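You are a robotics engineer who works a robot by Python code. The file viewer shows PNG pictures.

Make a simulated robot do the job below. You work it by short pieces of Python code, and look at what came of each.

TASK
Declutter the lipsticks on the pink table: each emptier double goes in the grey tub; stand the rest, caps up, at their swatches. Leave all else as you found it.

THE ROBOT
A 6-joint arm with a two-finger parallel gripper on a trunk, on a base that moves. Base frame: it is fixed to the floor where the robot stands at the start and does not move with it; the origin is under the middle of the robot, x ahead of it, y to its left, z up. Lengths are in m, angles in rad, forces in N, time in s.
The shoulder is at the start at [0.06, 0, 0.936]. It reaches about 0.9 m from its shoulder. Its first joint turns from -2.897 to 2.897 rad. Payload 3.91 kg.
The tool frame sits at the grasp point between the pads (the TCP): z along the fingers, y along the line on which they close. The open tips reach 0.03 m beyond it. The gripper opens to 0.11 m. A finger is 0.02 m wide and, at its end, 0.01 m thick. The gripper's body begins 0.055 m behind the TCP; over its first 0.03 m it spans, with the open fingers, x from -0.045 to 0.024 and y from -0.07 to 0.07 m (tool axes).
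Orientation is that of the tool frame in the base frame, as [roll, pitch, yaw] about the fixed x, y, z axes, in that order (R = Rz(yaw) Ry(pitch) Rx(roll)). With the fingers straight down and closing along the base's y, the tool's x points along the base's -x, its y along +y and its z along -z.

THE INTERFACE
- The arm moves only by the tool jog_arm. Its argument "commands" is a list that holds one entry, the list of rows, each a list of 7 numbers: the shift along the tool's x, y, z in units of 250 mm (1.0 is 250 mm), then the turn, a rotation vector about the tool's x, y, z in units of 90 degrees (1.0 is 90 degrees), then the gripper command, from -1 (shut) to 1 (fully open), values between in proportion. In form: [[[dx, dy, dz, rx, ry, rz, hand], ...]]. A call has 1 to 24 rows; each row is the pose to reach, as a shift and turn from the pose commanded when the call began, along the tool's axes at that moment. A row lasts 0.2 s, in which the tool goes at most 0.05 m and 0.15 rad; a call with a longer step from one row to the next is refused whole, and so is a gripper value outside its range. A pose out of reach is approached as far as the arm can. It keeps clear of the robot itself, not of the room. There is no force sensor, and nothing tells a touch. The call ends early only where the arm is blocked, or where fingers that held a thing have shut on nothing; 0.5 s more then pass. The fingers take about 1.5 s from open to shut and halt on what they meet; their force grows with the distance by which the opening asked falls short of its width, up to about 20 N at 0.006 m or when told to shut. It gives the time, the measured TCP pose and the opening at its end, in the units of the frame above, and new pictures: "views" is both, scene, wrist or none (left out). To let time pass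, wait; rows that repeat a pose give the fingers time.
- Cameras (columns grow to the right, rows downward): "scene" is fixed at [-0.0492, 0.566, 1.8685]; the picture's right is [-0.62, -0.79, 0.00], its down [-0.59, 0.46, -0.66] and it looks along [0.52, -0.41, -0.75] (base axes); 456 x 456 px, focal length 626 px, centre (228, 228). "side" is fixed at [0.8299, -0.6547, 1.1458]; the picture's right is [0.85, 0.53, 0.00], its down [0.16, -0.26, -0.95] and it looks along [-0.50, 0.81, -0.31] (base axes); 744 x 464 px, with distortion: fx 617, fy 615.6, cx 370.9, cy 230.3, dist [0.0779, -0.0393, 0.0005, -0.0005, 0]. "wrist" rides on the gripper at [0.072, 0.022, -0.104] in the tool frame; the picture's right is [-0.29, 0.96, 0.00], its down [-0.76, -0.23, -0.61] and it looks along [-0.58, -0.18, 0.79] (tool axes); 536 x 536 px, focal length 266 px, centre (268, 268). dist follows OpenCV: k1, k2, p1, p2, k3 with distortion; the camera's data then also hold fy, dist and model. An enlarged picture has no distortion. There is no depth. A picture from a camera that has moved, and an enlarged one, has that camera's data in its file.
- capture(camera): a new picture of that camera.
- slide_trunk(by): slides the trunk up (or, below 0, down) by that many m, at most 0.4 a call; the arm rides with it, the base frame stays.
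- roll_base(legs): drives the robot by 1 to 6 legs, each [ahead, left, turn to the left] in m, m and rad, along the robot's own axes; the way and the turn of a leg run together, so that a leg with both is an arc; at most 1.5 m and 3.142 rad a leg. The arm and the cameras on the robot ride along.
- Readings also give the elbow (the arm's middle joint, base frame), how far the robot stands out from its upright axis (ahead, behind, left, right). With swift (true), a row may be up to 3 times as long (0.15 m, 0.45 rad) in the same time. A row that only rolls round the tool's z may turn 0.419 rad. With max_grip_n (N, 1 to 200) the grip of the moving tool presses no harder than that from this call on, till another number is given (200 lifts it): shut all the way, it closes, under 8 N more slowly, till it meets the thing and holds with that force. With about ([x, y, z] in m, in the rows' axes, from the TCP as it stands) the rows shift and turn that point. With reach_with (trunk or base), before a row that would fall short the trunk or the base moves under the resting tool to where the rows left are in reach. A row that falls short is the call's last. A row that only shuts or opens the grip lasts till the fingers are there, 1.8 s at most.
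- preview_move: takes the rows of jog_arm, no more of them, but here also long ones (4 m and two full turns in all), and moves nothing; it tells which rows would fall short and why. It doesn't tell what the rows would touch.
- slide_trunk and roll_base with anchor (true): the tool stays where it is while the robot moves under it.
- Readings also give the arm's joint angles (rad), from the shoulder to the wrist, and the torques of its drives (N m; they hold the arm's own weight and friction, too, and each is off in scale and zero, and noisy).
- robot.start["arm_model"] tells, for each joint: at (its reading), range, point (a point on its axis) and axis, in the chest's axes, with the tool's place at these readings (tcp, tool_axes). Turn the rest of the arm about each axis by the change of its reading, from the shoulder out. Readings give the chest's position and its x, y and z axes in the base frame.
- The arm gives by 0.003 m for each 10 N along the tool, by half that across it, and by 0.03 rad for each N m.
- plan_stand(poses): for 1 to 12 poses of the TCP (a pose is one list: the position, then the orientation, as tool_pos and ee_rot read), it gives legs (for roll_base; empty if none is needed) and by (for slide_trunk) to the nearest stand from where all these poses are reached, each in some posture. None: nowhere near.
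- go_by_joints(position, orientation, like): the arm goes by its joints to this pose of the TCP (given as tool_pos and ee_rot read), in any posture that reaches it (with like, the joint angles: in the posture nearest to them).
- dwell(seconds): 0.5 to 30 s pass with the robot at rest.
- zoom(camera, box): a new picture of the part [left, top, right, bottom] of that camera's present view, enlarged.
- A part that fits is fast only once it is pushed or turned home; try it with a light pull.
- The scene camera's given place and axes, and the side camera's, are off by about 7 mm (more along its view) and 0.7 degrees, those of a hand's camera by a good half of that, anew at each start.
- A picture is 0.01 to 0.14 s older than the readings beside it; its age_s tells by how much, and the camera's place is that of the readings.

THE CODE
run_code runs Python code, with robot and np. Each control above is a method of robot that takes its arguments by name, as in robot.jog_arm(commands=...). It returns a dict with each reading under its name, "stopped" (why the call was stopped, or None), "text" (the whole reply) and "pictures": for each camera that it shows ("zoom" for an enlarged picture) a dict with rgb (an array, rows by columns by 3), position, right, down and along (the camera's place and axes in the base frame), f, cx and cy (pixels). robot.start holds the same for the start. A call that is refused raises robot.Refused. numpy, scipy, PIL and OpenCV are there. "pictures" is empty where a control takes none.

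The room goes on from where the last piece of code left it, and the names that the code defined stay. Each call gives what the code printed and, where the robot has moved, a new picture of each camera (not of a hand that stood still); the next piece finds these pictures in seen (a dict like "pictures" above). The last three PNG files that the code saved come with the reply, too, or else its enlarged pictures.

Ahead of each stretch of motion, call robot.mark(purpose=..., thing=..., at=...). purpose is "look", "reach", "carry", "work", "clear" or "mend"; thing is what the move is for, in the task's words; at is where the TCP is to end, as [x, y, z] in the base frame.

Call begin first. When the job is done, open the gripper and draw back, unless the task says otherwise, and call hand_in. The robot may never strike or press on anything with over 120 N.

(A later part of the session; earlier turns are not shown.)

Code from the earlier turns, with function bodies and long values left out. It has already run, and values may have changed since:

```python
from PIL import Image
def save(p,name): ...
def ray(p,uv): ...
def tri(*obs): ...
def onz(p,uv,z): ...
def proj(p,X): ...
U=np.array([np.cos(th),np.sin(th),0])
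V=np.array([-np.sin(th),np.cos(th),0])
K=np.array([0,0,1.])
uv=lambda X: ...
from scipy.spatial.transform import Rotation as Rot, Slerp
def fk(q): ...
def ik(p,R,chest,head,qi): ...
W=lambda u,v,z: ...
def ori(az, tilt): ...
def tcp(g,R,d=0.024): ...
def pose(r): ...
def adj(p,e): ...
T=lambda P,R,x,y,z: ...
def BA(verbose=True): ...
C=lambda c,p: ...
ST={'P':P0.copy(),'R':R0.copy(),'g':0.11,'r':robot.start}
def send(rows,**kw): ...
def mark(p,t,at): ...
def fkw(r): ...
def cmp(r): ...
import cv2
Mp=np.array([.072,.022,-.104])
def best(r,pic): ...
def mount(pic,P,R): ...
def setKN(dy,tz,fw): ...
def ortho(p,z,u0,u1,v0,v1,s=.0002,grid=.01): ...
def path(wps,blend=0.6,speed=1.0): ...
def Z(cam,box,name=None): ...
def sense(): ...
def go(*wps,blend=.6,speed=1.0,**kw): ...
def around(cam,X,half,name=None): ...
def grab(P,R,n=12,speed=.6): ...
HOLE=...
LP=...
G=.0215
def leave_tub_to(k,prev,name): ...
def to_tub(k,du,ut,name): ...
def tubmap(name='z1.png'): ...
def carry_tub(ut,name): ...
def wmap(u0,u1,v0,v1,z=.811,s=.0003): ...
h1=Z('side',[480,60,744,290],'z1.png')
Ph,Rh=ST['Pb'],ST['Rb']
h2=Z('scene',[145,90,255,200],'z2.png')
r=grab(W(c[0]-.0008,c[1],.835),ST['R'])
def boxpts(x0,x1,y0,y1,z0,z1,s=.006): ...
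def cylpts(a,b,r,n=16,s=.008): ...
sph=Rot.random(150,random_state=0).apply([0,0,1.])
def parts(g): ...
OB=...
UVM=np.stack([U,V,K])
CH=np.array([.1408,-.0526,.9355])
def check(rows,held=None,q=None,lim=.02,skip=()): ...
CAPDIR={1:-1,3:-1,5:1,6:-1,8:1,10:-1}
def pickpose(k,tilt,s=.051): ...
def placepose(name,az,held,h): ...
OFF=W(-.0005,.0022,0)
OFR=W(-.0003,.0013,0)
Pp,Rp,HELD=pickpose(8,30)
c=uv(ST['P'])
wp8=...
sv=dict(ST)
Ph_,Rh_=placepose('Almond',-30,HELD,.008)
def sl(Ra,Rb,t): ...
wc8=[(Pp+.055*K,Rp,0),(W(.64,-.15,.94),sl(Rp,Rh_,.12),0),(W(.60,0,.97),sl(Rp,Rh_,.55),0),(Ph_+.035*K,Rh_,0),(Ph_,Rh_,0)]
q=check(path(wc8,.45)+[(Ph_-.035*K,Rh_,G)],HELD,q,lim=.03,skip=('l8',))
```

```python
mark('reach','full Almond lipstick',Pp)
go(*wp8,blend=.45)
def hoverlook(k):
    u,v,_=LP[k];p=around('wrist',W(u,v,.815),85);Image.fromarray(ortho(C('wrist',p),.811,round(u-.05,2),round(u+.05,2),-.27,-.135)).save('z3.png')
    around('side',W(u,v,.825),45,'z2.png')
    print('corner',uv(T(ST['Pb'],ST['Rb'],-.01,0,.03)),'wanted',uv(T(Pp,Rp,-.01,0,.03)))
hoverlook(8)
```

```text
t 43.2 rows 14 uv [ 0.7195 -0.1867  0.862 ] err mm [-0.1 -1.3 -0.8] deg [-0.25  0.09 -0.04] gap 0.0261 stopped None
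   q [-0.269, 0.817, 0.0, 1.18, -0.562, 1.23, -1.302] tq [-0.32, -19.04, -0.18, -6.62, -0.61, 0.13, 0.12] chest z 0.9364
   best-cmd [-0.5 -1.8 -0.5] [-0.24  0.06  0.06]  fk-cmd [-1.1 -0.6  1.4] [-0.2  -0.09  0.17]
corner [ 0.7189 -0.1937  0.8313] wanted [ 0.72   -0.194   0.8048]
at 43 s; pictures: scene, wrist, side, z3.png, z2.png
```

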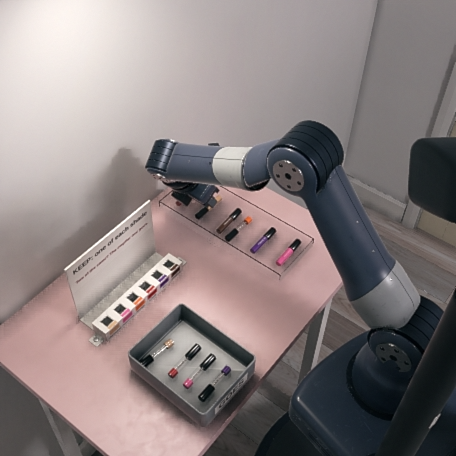

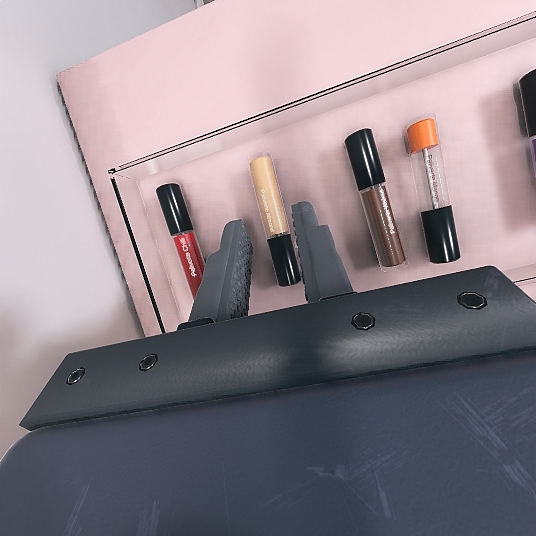

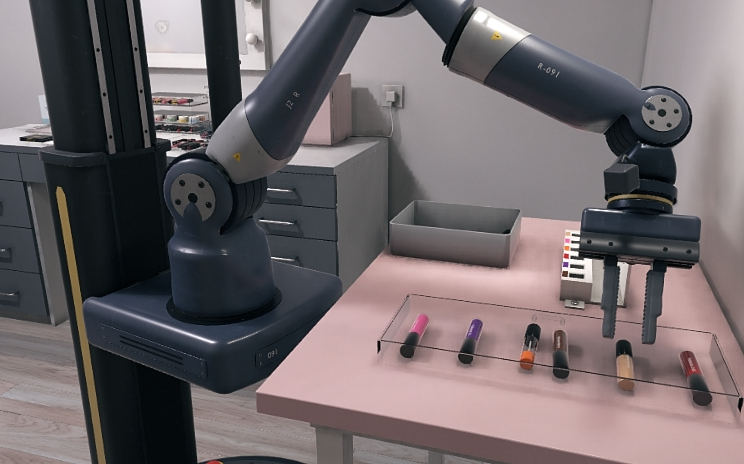

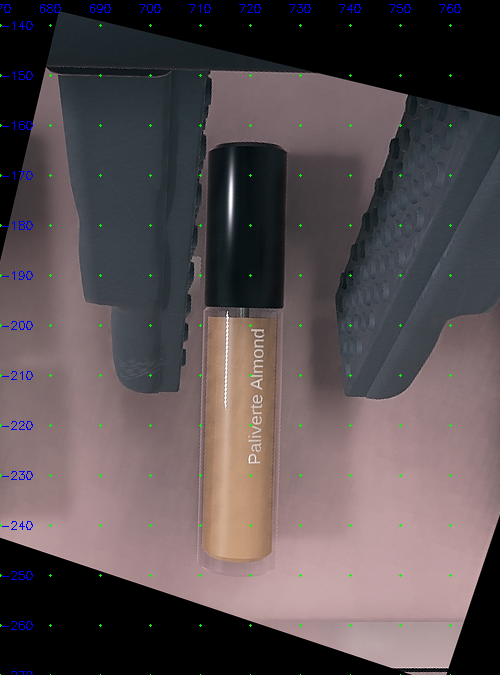

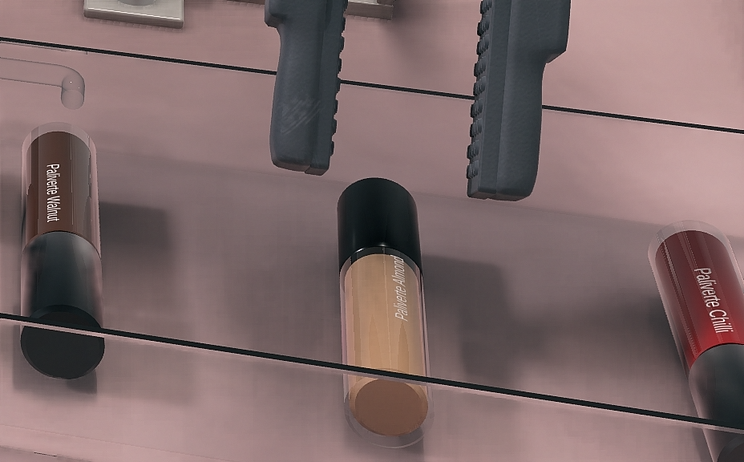

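```python
LL=.084
Pg=ST['P']+W(-.0002,-.003,-.027)
r=grab(Pg,Rp,15)
def overlay(cam,p,bot,d,holes=(),col=(0,255,0)):
    q=C(cam,p);im=p['rgb'].copy();pr=lambda X:np.round((proj(q,X)-.5)*16).astype(np.int32)
    e=np.cross(d,bot-q['position']);e/=np.linalg.norm(e);f=np.cross(d,e);t=np.linspace(0,2*np.pi,40)
    for s in(0,.052,LL):
        for x in pr(bot+s*d+.008*(np.outer(np.cos(t),e)+np.outer(np.sin(t),f))): cv2.circle(im,tuple(map(int,x)),12,col,-1,cv2.LINE_AA,4)
    for sg in(-1,1):
        for x in pr(bot+np.outer(np.linspace(0,LL,22),d)+sg*.008*e): cv2.circle(im,tuple(map(int,x)),12,col,-1,cv2.LINE_AA,4)
    for H in holes:
        for x in pr(np.array([H+.01075*(a*U+b*V) for a,b in((-1,-1),(-1,1),(1,1),(1,-1))])): cv2.circle(im,tuple(map(int,x)),24,(0,128,255),-1,cv2.LINE_AA,4)
    return im
def heldw(H): return ST['Pb']+ST['Rb']@H[0],ST['Rb']@H[1]
b,d=heldw(HELD);print(uv(b),uv(d))
wg=Z('wrist',[180,130,350,300]);Image.fromarray(overlay('wrist',wg,b,d)).save('z1.png')
p=around('side',b+.04*d,45);Image.fromarray(overlay('side',p,b,d)).save('z2.png')
```

```text
t 45.3 rows 4 uv [ 0.7209 -0.1905  0.8357] err mm [ 1.4 -2.1 -0.1] deg [-0.31  0.14  0.16] gap 0.0152 stopped None
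   q [-0.264, 0.86, 0.0, 1.192, -0.574, 1.185, -1.276] tq [-0.38, -18.88, -0.18, -6.94, -0.61, 0.28, 0.05] chest z 0.9364
   best-cmd [ 1.7 -2.3 -0.6] [-0.27  0.17  0.12]  fk-cmd [ 0.2 -0.4  1.9] [-0.25  0.14  0.14]
[ 0.7197 -0.2482  0.8107] [ 0.0241  0.9997 -0.0048]
at 45 s; pictures: scene, wrist, side, z1.png, z2.png
```

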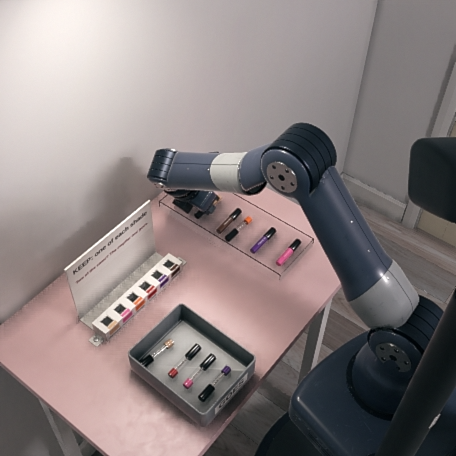

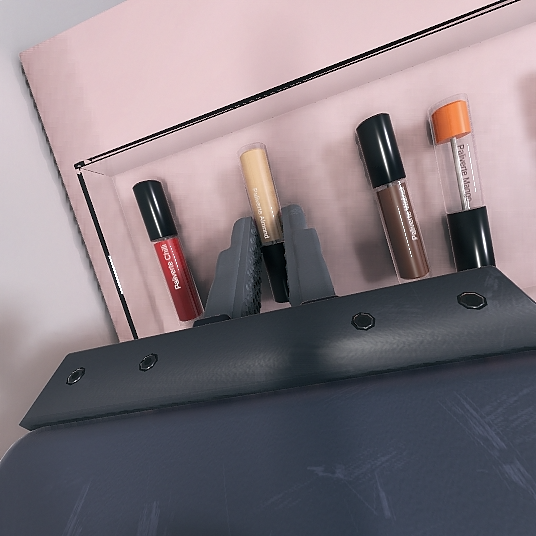

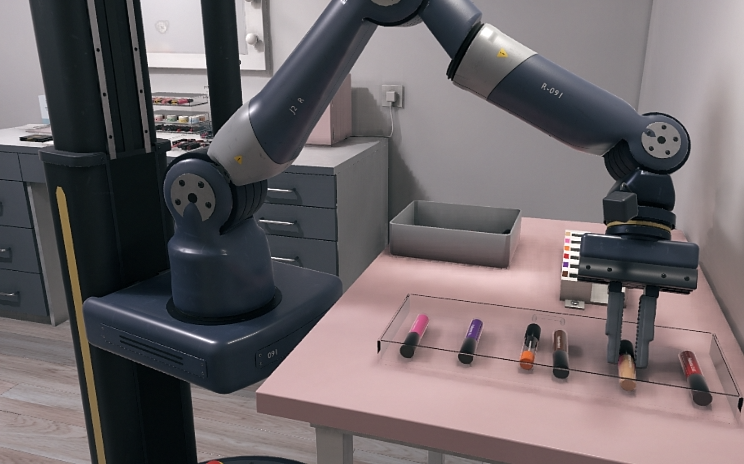

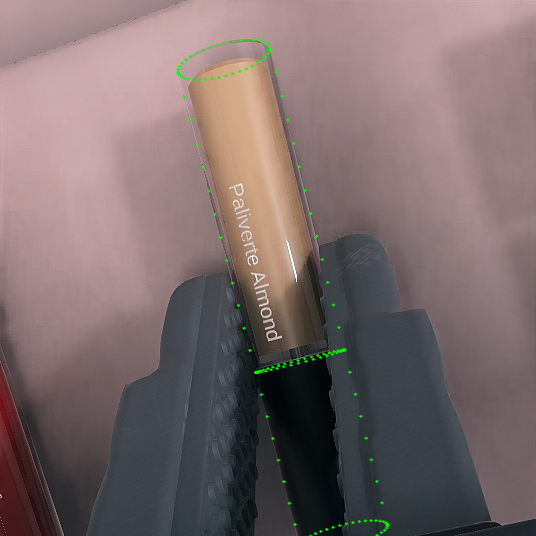

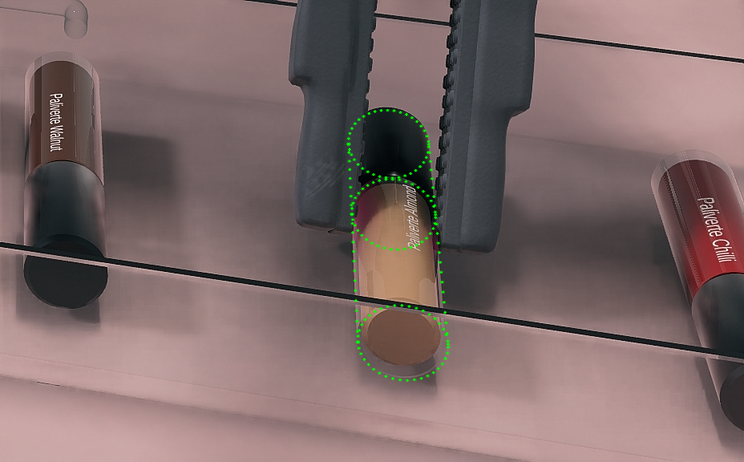

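```python
del OB['l8']
Ph_,Rh_=placepose('Almond',-30,HELD,.007);Ph_=Ph_+OFR;Pg=ST['P']
mark('carry','full Almond lipstick',Ph_-.033*K)
wc8=[(Pg+.055*K,Rp,0),(W(.64,-.15,.94),sl(Rp,Rh_,.12),0),(W(.60,0,.97),sl(Rp,Rh_,.55),0),(Ph_+.035*K,Rh_,0),(Ph_,Rh_,0)]
go(*wc8,blend=.45)
def holelook(name,H=None):
    global hw,hs,hc
    b,d=heldw(HELD if H is None else H);print('bottom-hole mm',(uv(b-HOLE[name])*1e3).round(1),'lean deg',np.degrees(uv(d)[:2]).round(1))
    hw=around('wrist',b+.02*d,62);hs=around('side',b+.03*d,39);hc=around('scene',b+.02*d,38)
    for i,(cam,p) in enumerate((('wrist',hw),('side',hs),('scene',hc))):
        im=overlay(cam,p,b,d,HOLE.values());raw=p['rgb']
        if cam=='side': im=cv2.resize(im[:,230:500],None,fx=1.7,fy=1.7,interpolation=cv2.INTER_CUBIC);raw=cv2.resize(raw[:,230:500],None,fx=1.7,fy=1.7,interpolation=cv2.INTER_CUBIC)
        Image.fromarray(np.concatenate([im,raw],1)).save('z%d.png'%(i+1))
holelook('Almond')
```

```text
t 49.9 rows 21 uv [0.648  0.1824 0.8935] err mm [ 0.5 -0.3 -0.2] deg [ 0.16  0.12 -0.32] gap 0.0152 stopped None
   q [-1.108, 0.761, 0.0, 1.438, -1.215, 1.14, 2.077] tq [0.35, -17.91, -0.2, -5.92, -0.83, 0.42, 0.06] chest z 0.9367
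   best-cmd [ 1.1 -1.1  0. ] [ 0.16  0.16 -0.24]  fk-cmd [ 0.7 -1.4  2.9] [ 0.23 -0.02 -0.23]
bottom-hole mm [0.6 0.3 6.9] lean deg [ 0.2 -0.2]
at 50 s; pictures: scene, wrist, side, z1.png, z2.png, z3.png
```

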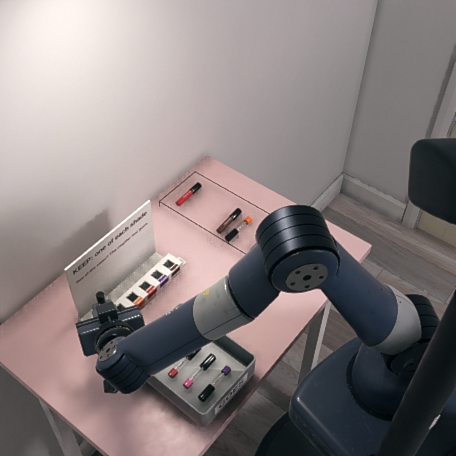

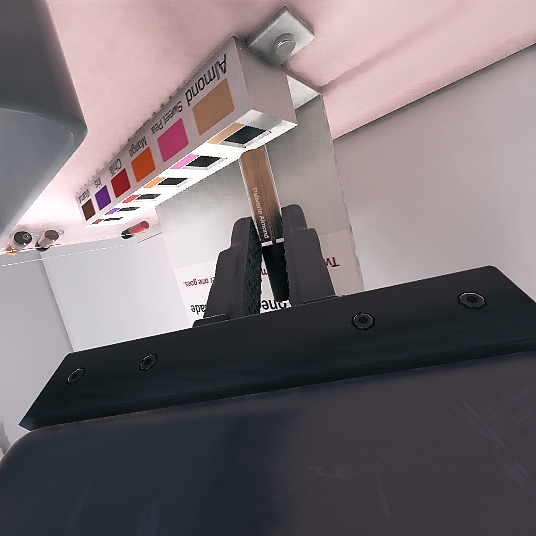

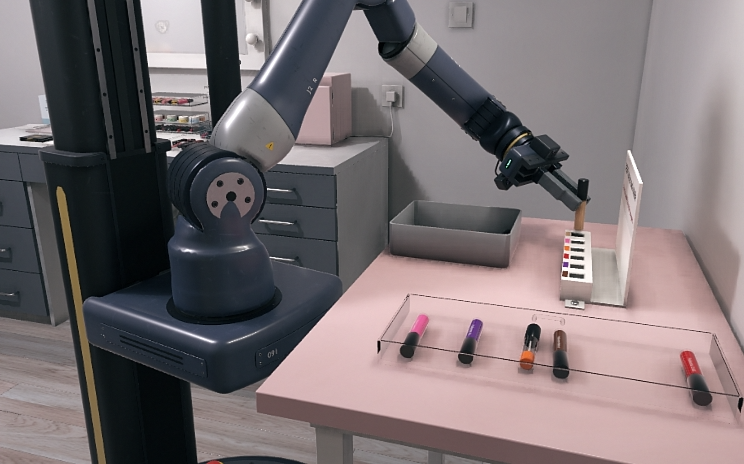

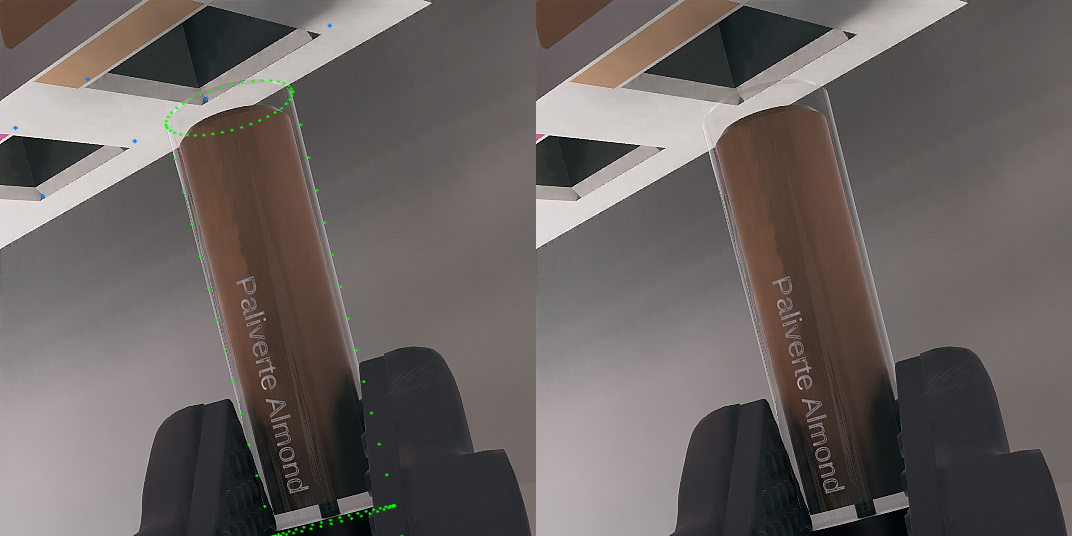

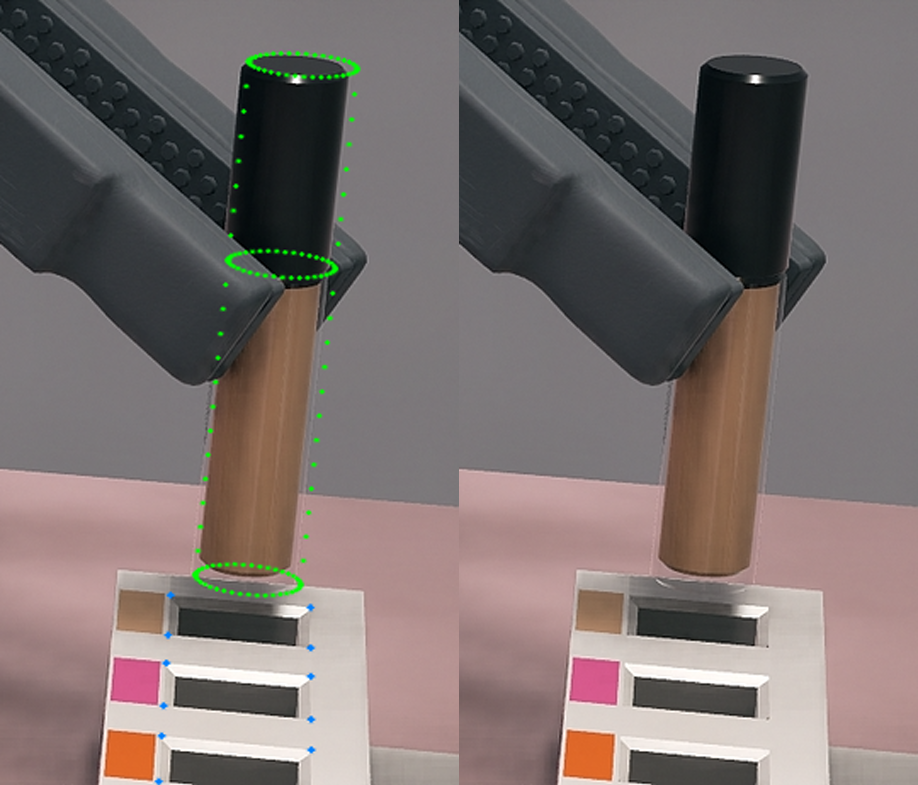

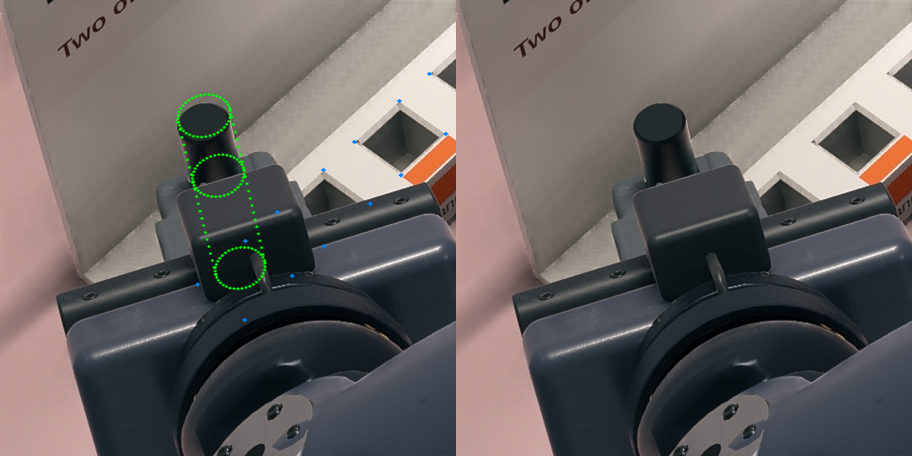

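```python
def insert(du,dv,dz):
    P=ST['P'];R=ST['R'];s=W(du,dv,0)*1e-3
    rows=[(P+s-f*dz*1e-3*K,R,0) for f in(.1,.27,.52,.78,.94,1)]
    send(rows);sense()
insert(-.4,-.8,32.3)
holelook('Almond')
```

```text
t 51.4 rows 6 uv [0.6471 0.1819 0.8619] err mm [-0.1  0.   0.5] deg [ 0.13  0.27 -0.31] gap 0.0152 stopped None
   q [-1.11, 0.82, 0.0, 1.454, -1.246, 1.117, 2.154] tq [-0.9, -16.98, -0.13, -5.43, -0.78, 0.43, 0.16] chest z 0.9367
   best-cmd [-0.2 -1.2 -0.7] [ 0.07  0.2  -0.22]  fk-cmd [-0.5 -0.9  2.6] [ 0.17  0.07 -0.26]
bottom-hole mm [ -1.2  -0.7 -26.1] lean deg [ 0.2 -0.1]
at 51 s; pictures: scene, wrist, side, z1.png, z2.png, z3.png
```

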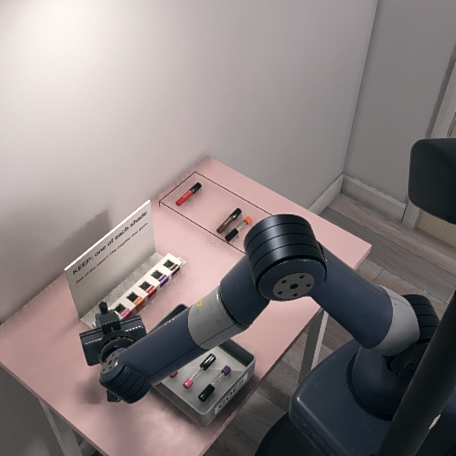

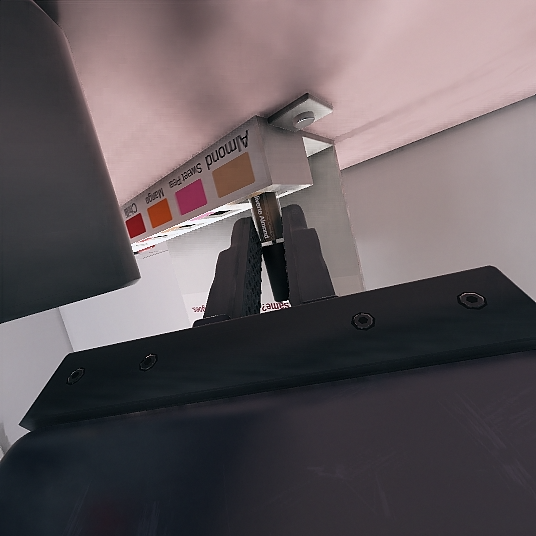

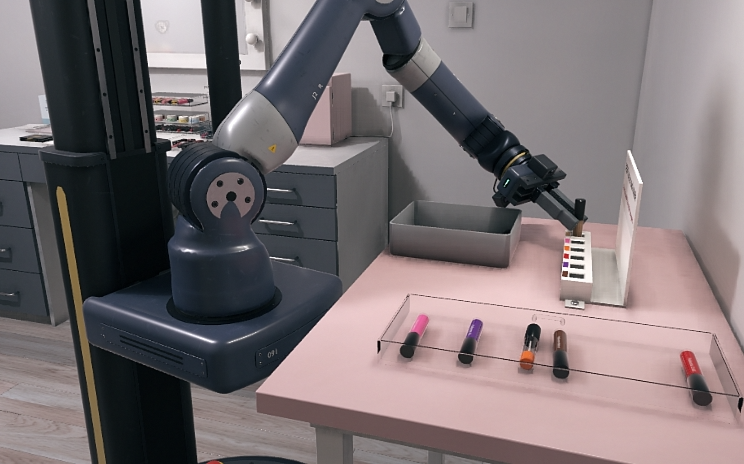

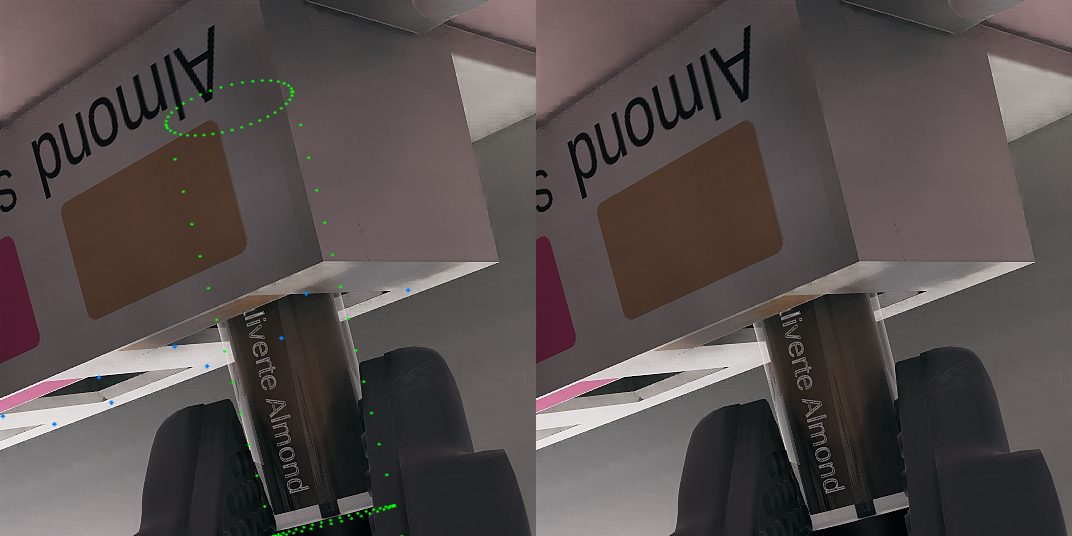

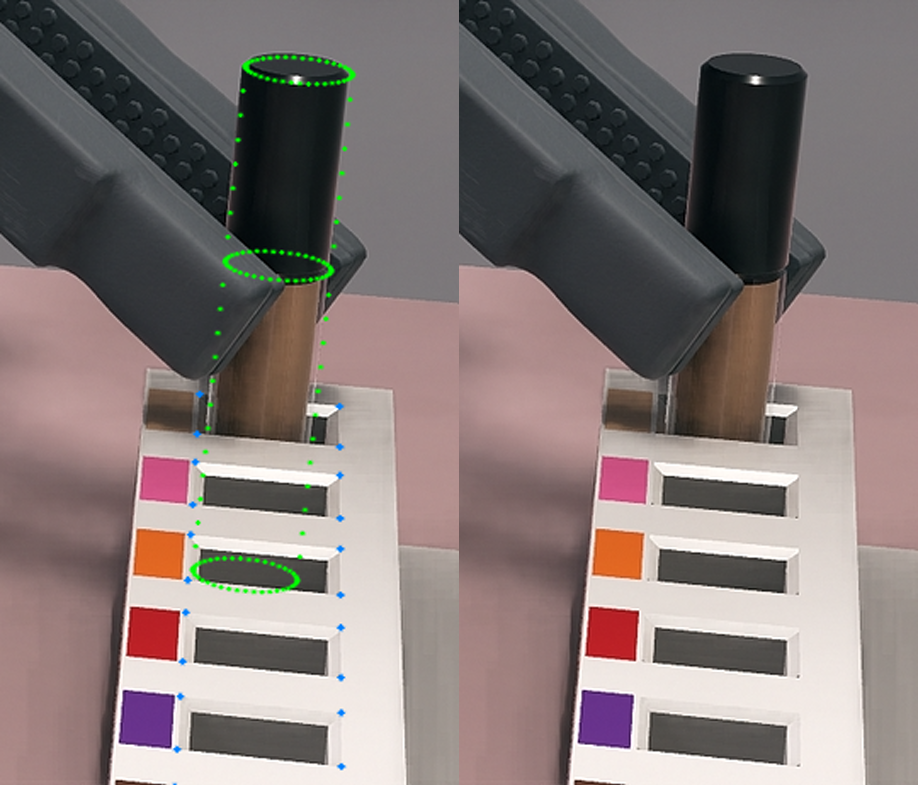

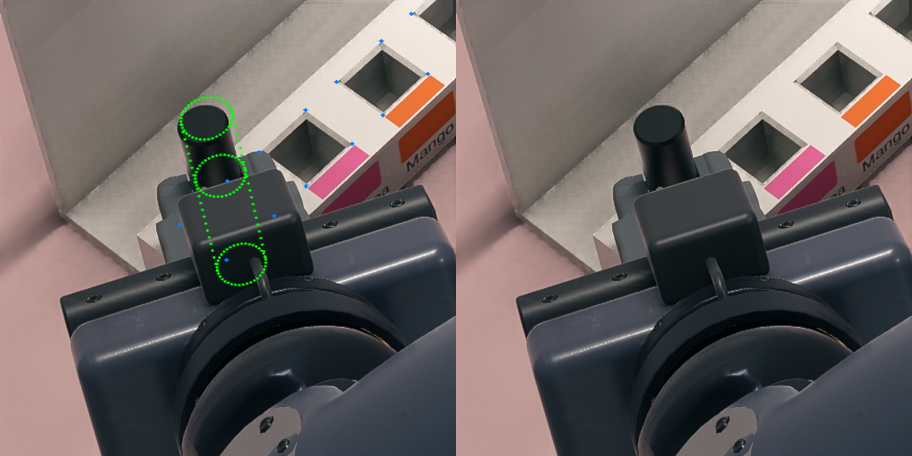

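```python
def pickpose(k,tilt,s=.051):
    u,v,az=LP[k];az=az if CAPDIR[k]>0 else az-180
    d=U*np.cos(np.radians(az))+V*np.sin(np.radians(az));bot=W(u,v,.811)-.042*d;R=ori(az,-tilt)
    P=bot+s*d-.0062*K-R@np.array([-.01,0,.03]);return P,R,(R.T@(bot-P),R.T@d)
def stood(name):
    c=uv(HOLE[name]);OB['s'+name]=(c[0]-.01,c[0]+.01,c[1]-.01,c[1]+.01,.8,.888)
GO=.026
def plan_reach(k,tilt,mids):
    global Pp,Rp,HELD
    Pp,Rp,HELD=pickpose(k,tilt);P,R=ST['P'],ST['R']
    w=[(P-.04*R[:,2]+.02*K,R,G)]+[(W(*m[:3]),sl(R,Rp,m[3]) if len(m)==4 else ori(*m[3:]),GO) for m in mids]+[(Pp+OFF+.06*K,Rp,GO),(Pp+OFF+.027*K,Rp,GO)]
    return path(w,.45)
def plan_carry(name,az,mids):
    global Ph_,Rh_
    Ph_,Rh_=placepose(name,az,HELD,.007);Ph_=Ph_+OFR;P,R=ST['P'],ST['R']
    w=[(P+.055*K,R,0)]+[(W(*m[:3]),sl(R,Rh_,m[3]) if len(m)==4 else ori(*m[3:]),0) for m in mids]+[(Ph_+.035*K-.004*V,Rh_,0),(Ph_,Rh_,0)]
    return path(w,.45)
def dry(k,tilt,m1,name,az,m2):
    sv=dict(ST)
    try:
        ST['g']=G;rows=plan_reach(k,tilt,m1);q=check(rows+[(Pp,Rp,GO)])
        ST.update(P=Pp,R=Rp,g=0);rows=plan_carry(name,az,m2);check(rows+[(Ph_-.033*K,Rh_,G)],HELD,q,skip=('l%d'%k,))
    finally: ST.update(sv)
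stood('Almond')
m1=[(.565,.03,.945,.4)];m2=[(.535,-.13,.935,.2),(.61,.05,.95,.7)]
dry(1,45,m1,'Sweet Pea',0,m2)
```

```text
rows 19 q end [0.48 0.68 0.   1.68 0.57 1.4  0.57] max dq/row [0.15 0.11 0.   0.08 0.2  0.11 0.19] min|q6| 0.86
   {('finger', 'rack'): (0.0143, -0.5), ('finger', 'sAlmond'): (0.0, -0.5), ('body', 'tub'): (0.0192, -0.5), ('finger', 'dr3'): (0.0, 18), ('finger', 'l1'): (0.0038, 17.5), ('finger', 'table'): (0.0048, 18), ('finger', 'dr1'): (0.0151, 18)}
rows 20 q end [-0.87  0.55  0.    1.75 -1.24  0.46  1.68] max dq/row [0.11 0.1  0.   0.03 0.21 0.09 0.19] min|q6| 0.46
   {('finger', 'table'): (0.0125, -0.5), ('finger', 'dr3'): (0.0042, -0.5), ('held', 'table'): (0.0034, 19), ('held', 'dr1'): (0.0142, -0.5), ('held', 'dr3'): (0.0156, 0), ('finger', 'sAlmond'): (0.0025, 19), ('held', 'rack'): (0.0, 18.5), ('held', 'sAlmond'): (0.0169, 18), ('finger', 'rack'): (0.0108, 19), ('cam', 'tub'): (0.0173, 19)}
at 51 s; pictures: none, as the robot has not moved
```

```python
del OB['tub']
OB.update({'tubA':(.387,.578,.056,.066,.8,.855),'tubB':(.387,.578,.202,.212,.8,.855),'tubC':(.57,.578,.058,.212,.8,.855),'tubD':(.385,.393,.058,.212,.8,.855),'tubF':(.387,.578,.058,.212,.8,.82)})
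def parts(g):
    h=max(g,.015)/2
    return {'finger':np.concatenate([boxpts(-.01,.01,h,h+.01,0,.03,.004),boxpts(-.01,.01,-h-.01,-h,0,.03,.004),boxpts(-.0105,.0105,h,h+.0145,-.055,.001),boxpts(-.0105,.0105,-h-.0145,-h,-.055,.001)]),
    'body':np.concatenate([boxpts(-.024,.024,-.062,.062,-.1,-.055),boxpts(-.045,-.024,-.019,.019,-.093,-.057),cylpts([0,0,-.1],[0,0,-.17],.038)]),'cam':np.concatenate([np.array([.079,.024,-.114])+.021*sph,cylpts([.03,.009,-.122],[.075,.023,-.118],.009)])}
OB['dr3']=(.471,.4745,-.266,-.135,.8,.827);OB['dr4']=(.806,.81,-.266,-.135,.8,.827)
GO=G;LP[1]=(.4996,-.207,90.5)
m2=[(.535,-.13,.935,.2),(.61,.05,.96,.7)]
dry(1,32,m1,'Sweet Pea',0,m2)
```

```text
rows 18 q end [0.39 0.56 0.   1.76 0.47 1.22 0.68] max dq/row [0.16 0.11 0.   0.08 0.18 0.1  0.17] min|q6| 0.88
   {('finger', 'rack'): (0.0141, -0.5), ('finger', 'sAlmond'): (0.0, -0.5), ('body', 'tubB'): (0.0198, -0.5), ('body', 'tubC'): (0.019, -0.5), ('finger', 'dr3'): (0.0021, 17), ('finger', 'l1'): (0.0008, 17), ('finger', 'table'): (0.0048, 17)}
rows 20 q end [-0.92  0.61  0.    1.86 -1.9   0.6   2.37] max dq/row [0.12 0.1  0.   0.03 0.26 0.09 0.17] min|q6| 0.52
   {('finger', 'table'): (0.0125, -0.5), ('finger', 'dr3'): (0.0076, -0.5), ('held', 'table'): (0.0034, 19), ('held', 'dr1'): (0.014, -0.5), ('held', 'dr3'): (0.0168, 0), ('finger', 'sAlmond'): (0.004, 18.5), ('held', 'rack'): (0.0, 18.5), ('held', 'sAlmond'): (0.0168, 18), ('finger', 'rack'): (0.0079, 19), ('body', 'tubA'): (0.0182, 19), ('body', 'tubB'): (0.0181, 19), ('body', 'tubC'): (0.0171, 19), ('cam', 'tubF'): (0.0143, 19)}
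at 51 s; pictures: none, as the robot has not moved
```

```python
def release_and_reach(prev,k,tilt,mids,name):
    P,R=ST['P'],ST['R'];mark('clear',prev,P-.04*R[:,2]+.02*K)
    r=send([(P,R,G)]);assert r['finger_gap']>.019
    rows=plan_reach(k,tilt,mids);mark('reach',name,Pp);send(rows);sense();hoverlook(k)
    Z('side',[500,175,660,315],'z1.png')
OFF=W(-.0007,.0022,0)
release_and_reach('full Almond lipstick',1,32,m1,'full Sweet Pea lipstick')
```

```text
t 51.9 rows 1 uv [0.6473 0.1813 0.8621] err mm [ 0.2 -0.6  0.7] deg [-0.03  0.1  -0.29] gap 0.0213 stopped None
   q [-1.108, 0.82, 0.0, 1.456, -1.248, 1.117, 2.152] tq [0.18, -18.19, -0.2, -5.48, -0.76, 0.51, 0.08] chest z 0.9367
t 55.8 rows 17 uv [ 0.4982 -0.2212  0.8619] err mm [-0.8 -0.  -0.6] deg [-0.03 -0.13  0.19] gap 0.0213 stopped None
   q [0.389, 0.499, 0.0, 1.749, 0.461, 1.279, 0.709] tq [-0.24, -11.56, -0.24, -5.49, 0.49, 0.52, 0.05] chest z 0.9365
   best-cmd [-0.5 -0.9 -0.9] [-0.05 -0.15  0.15]  fk-cmd [-1.   0.9  0.1] [-0.08 -0.19  0.12]
corner [ 0.4985 -0.2147  0.8309] wanted [ 0.4997 -0.216   0.8048]
at 56 s; pictures: scene, wrist, side, z3.png, z2.png, z1.png
```

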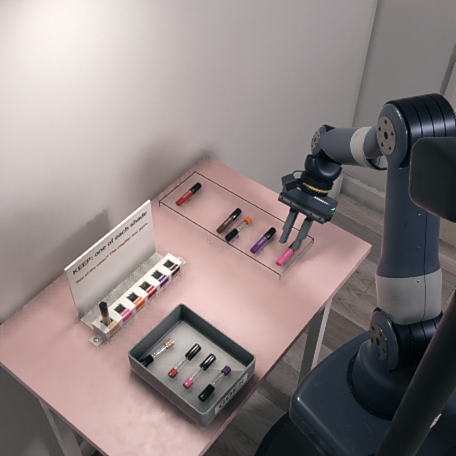

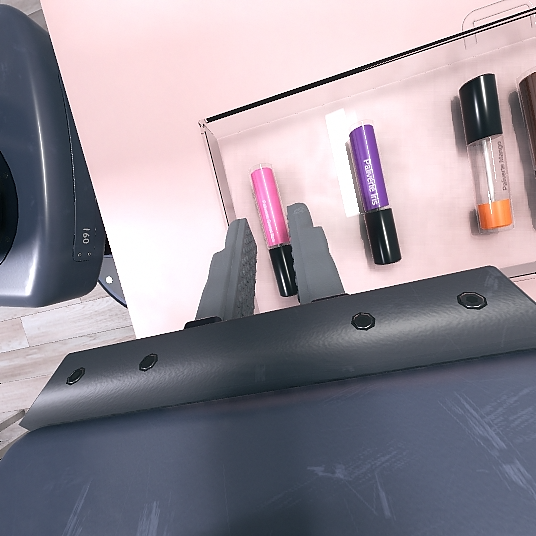

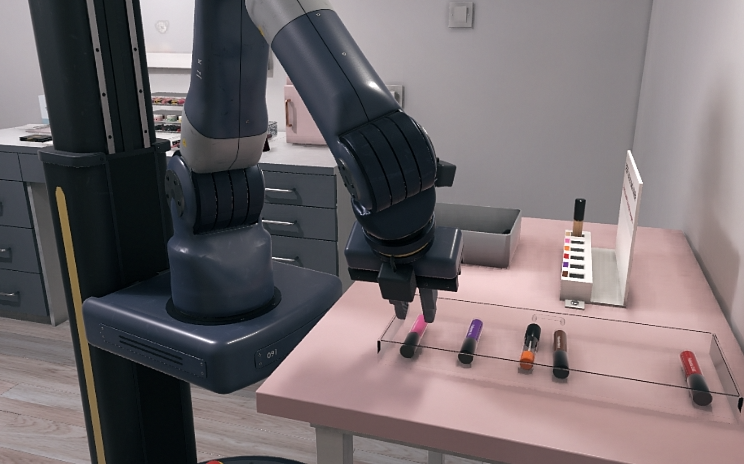

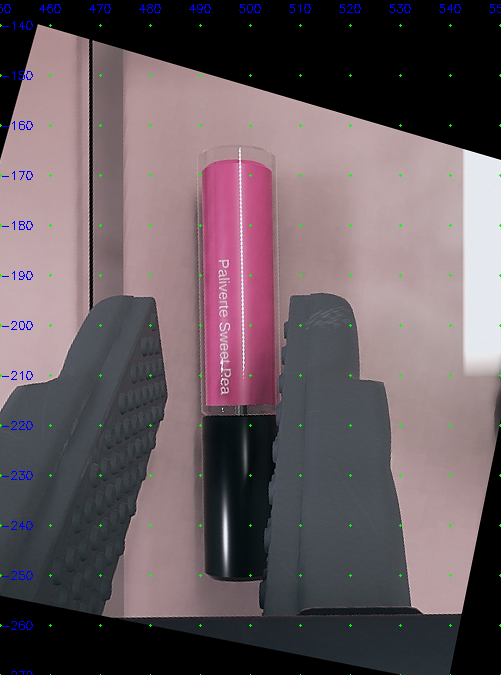

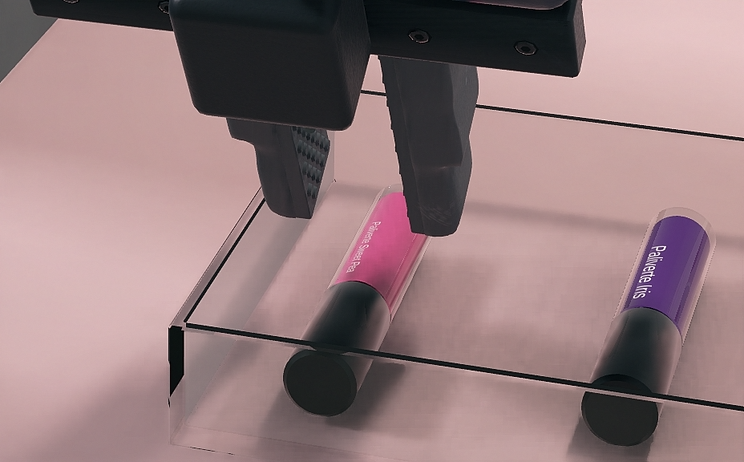

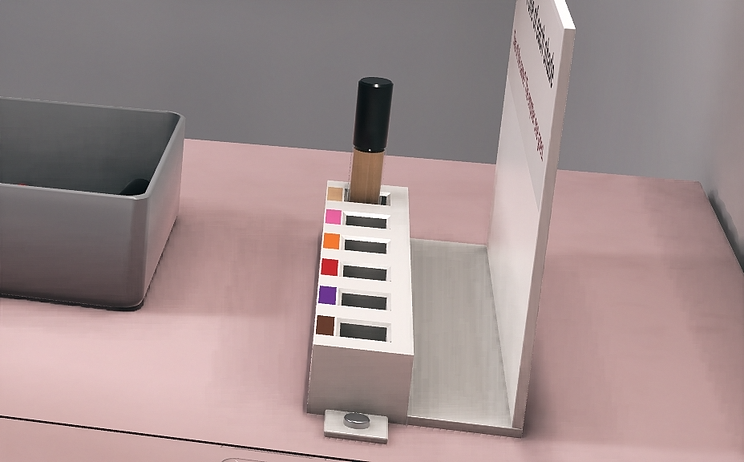

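```python
def grab_and_carry(k,du,dv,dz,name,az,mids,thing):
    r=grab(ST['P']+W(du,dv,dz)*1e-3,ST['R'],15)
    assert .0135<r['finger_gap']<.017
    del OB['l%d'%k]
    rows=plan_carry(name,az,mids);mark('carry',thing,Ph_-.0325*K);send(rows);sense();holelook(name)
OFR=W(-.0003,.001,0)
grab_and_carry(1,0,-2,-26.5,'Sweet Pea',0,m2,'full Sweet Pea lipstick')
```

```text
t 58.0 rows 4 uv [ 0.5004 -0.2225  0.8356] err mm [ 1.3  0.7 -0.4] deg [-0.03 -0.03  0.02] gap 0.0152 stopped None
   q [0.394, 0.555, 0.0, 1.761, 0.468, 1.222, 0.674] tq [-0.68, -11.58, -0.23, -3.29, 0.28, 0.18, 0.04] chest z 0.9366
   best-cmd [ 0.5 -0.8 -0.6] [-0.   -0.04  0.05]  fk-cmd [-1.   0.3  2.1] [-0.02 -0.08  0.17]
t 63.0 rows 19 uv [0.6449 0.1327 0.894 ] err mm [ 0.4 -1.2 -0.8] deg [-0.02  0.3  -0.22] gap 0.0152 stopped None
   q [-0.916, 0.525, 0.0, 1.841, -1.751, 0.571, 2.192] tq [0.39, -12.9, -0.16, -6.05, -0.4, 0.5, 0.06] chest z 0.9363
   best-cmd [ 0.3 -1.3 -1.4] [-0.05  0.33 -0.17]  fk-cmd [ 0.2 -1.4  1.6] [ 0.07  0.2  -0.2 ]
bottom-hole mm [-0.3 -0.4  5.5] lean deg [0.3 0.1]
at 63 s; pictures: scene, wrist, side, z1.png, z2.png, z3.png
```

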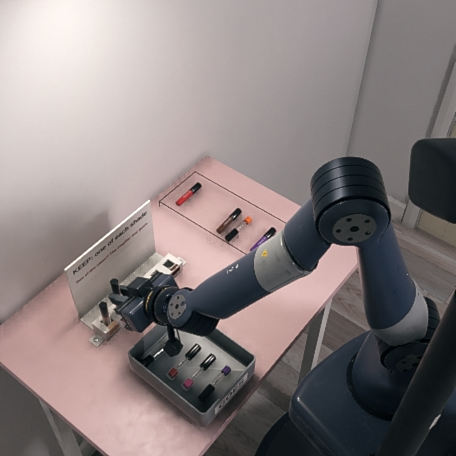

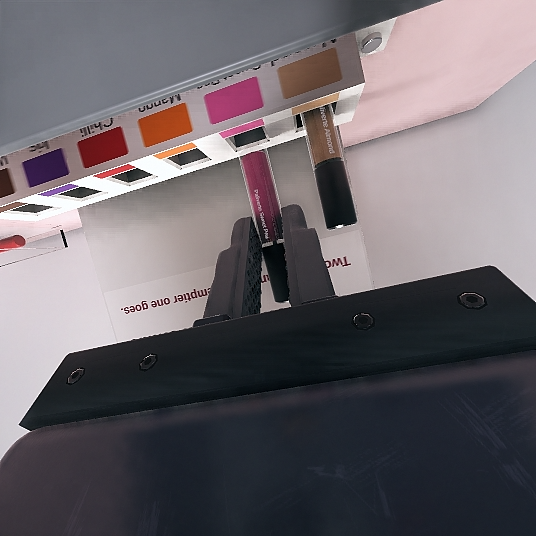

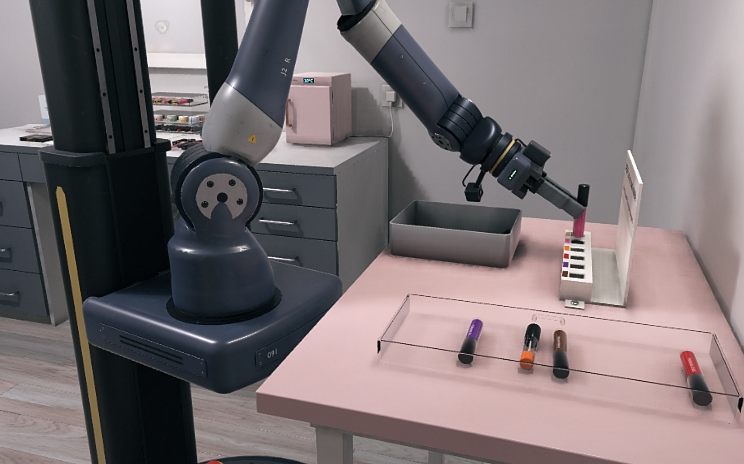

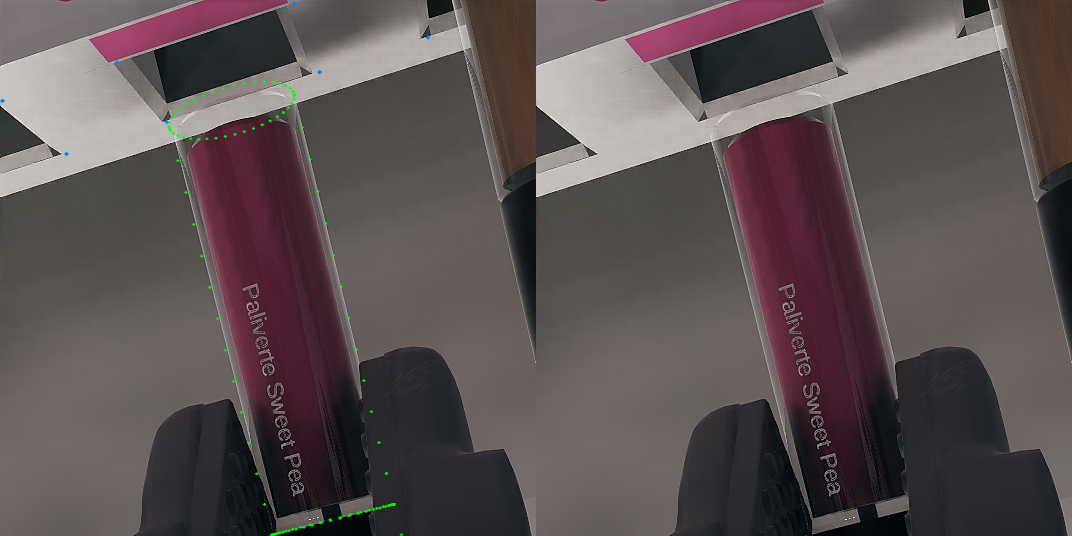

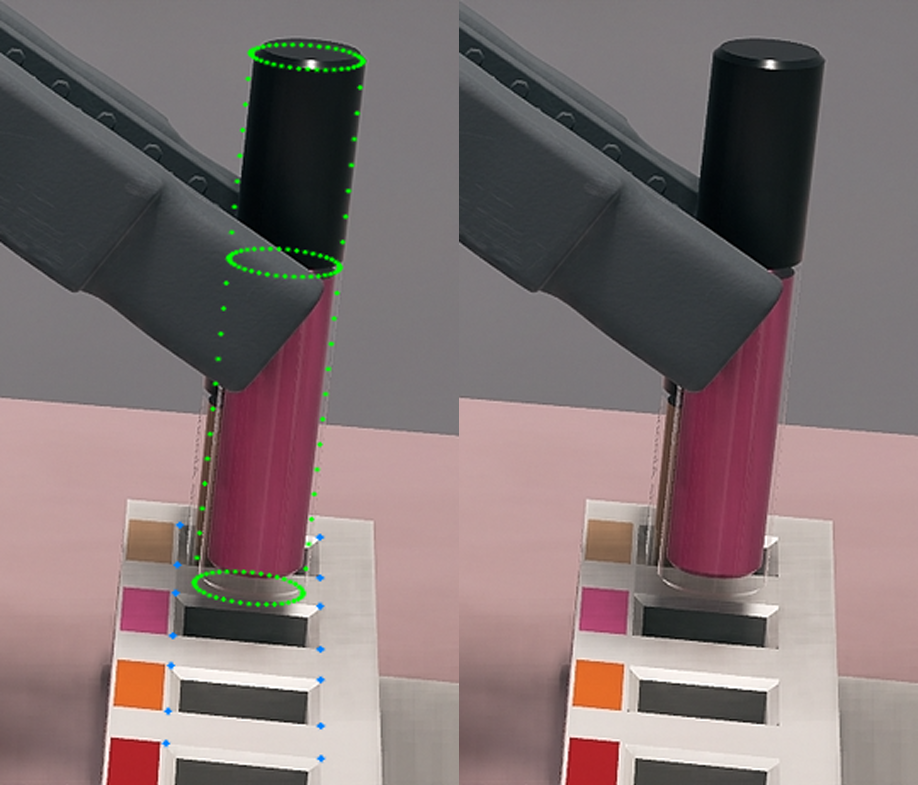

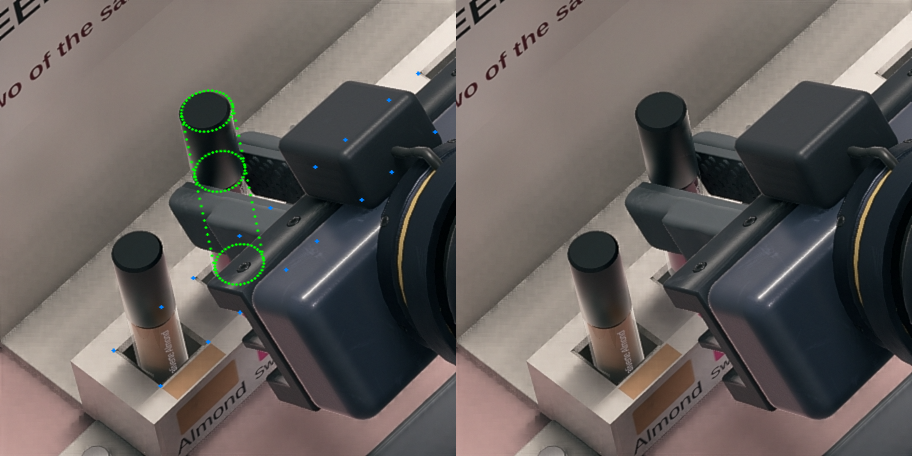

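```python
insert(-.2,-.5,32)
holelook('Sweet Pea')
stood('Sweet Pea')
m1=[(.60,.07,.945,.12),(.60,-.12,.94,.75)];m2=[(.61,-.13,.935,.15),(.61,.02,.955,.7)]
dry(5,40,m1,'Mango',-5,m2)
```

```text
t 64.6 rows 6 uv [0.645  0.1319 0.8628] err mm [ 0.7 -1.5 -0. ] deg [0.02 0.36 0.01] gap 0.0152 stopped None
   q [-0.916, 0.6, 0.0, 1.857, -1.885, 0.592, 2.351] tq [0.0, -13.64, -0.21, -5.49, -0.36, 0.69, 0.06] chest z 0.9363
   best-cmd [ 0.7 -1.6 -0.2] [-0.06  0.35 -0.11]  fk-cmd [ 0.1 -0.9  2.4] [ 0.02  0.26 -0.11]
bottom-hole mm [ -0.1  -1.2 -25.4] lean deg [0.3 0.1]
rows 20 q end [-0.37  0.71  0.    1.57 -0.78  1.14 -0.98] max dq/row [0.09 0.14 0.   0.05 0.39 0.12 0.55] min|q6| 0.43
   {('finger', 'rack'): (0.0151, -0.5), ('finger', 'sAlmond'): (0.005, -0.5), ('finger', 'sSweet Pea'): (0.0004, -0.5), ('finger', 'l5'): (0.0012, 19), ('finger', 'l6'): (0.0011, 19), ('finger', 'table'): (0.0048, 19), ('finger', 'dr2'): (0.0197, 19)}
rows 20 q end [-0.84  0.55  0.    1.84 -1.54  0.51  2.03] max dq/row [0.05 0.08 0.   0.03 0.23 0.09 0.37] min|q6| 0.51
   {('finger', 'table'): (0.0127, -0.5), ('finger', 'l6'): (0.0045, -0.5), ('held', 'table'): (0.0034, 19), ('held', 'dr2'): (0.0142, 0), ('held', 'l6'): (0.0136, -0.5), ('finger', 'sSweet Pea'): (0.0034, 18.5), ('held', 'rack'): (0.0, 18.5), ('held', 'sSweet Pea'): (0.0171, 18), ('finger', 'rack'): (0.0096, 19)}
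at 65 s; pictures: scene, wrist, side, z1.png, z2.png, z3.png
```

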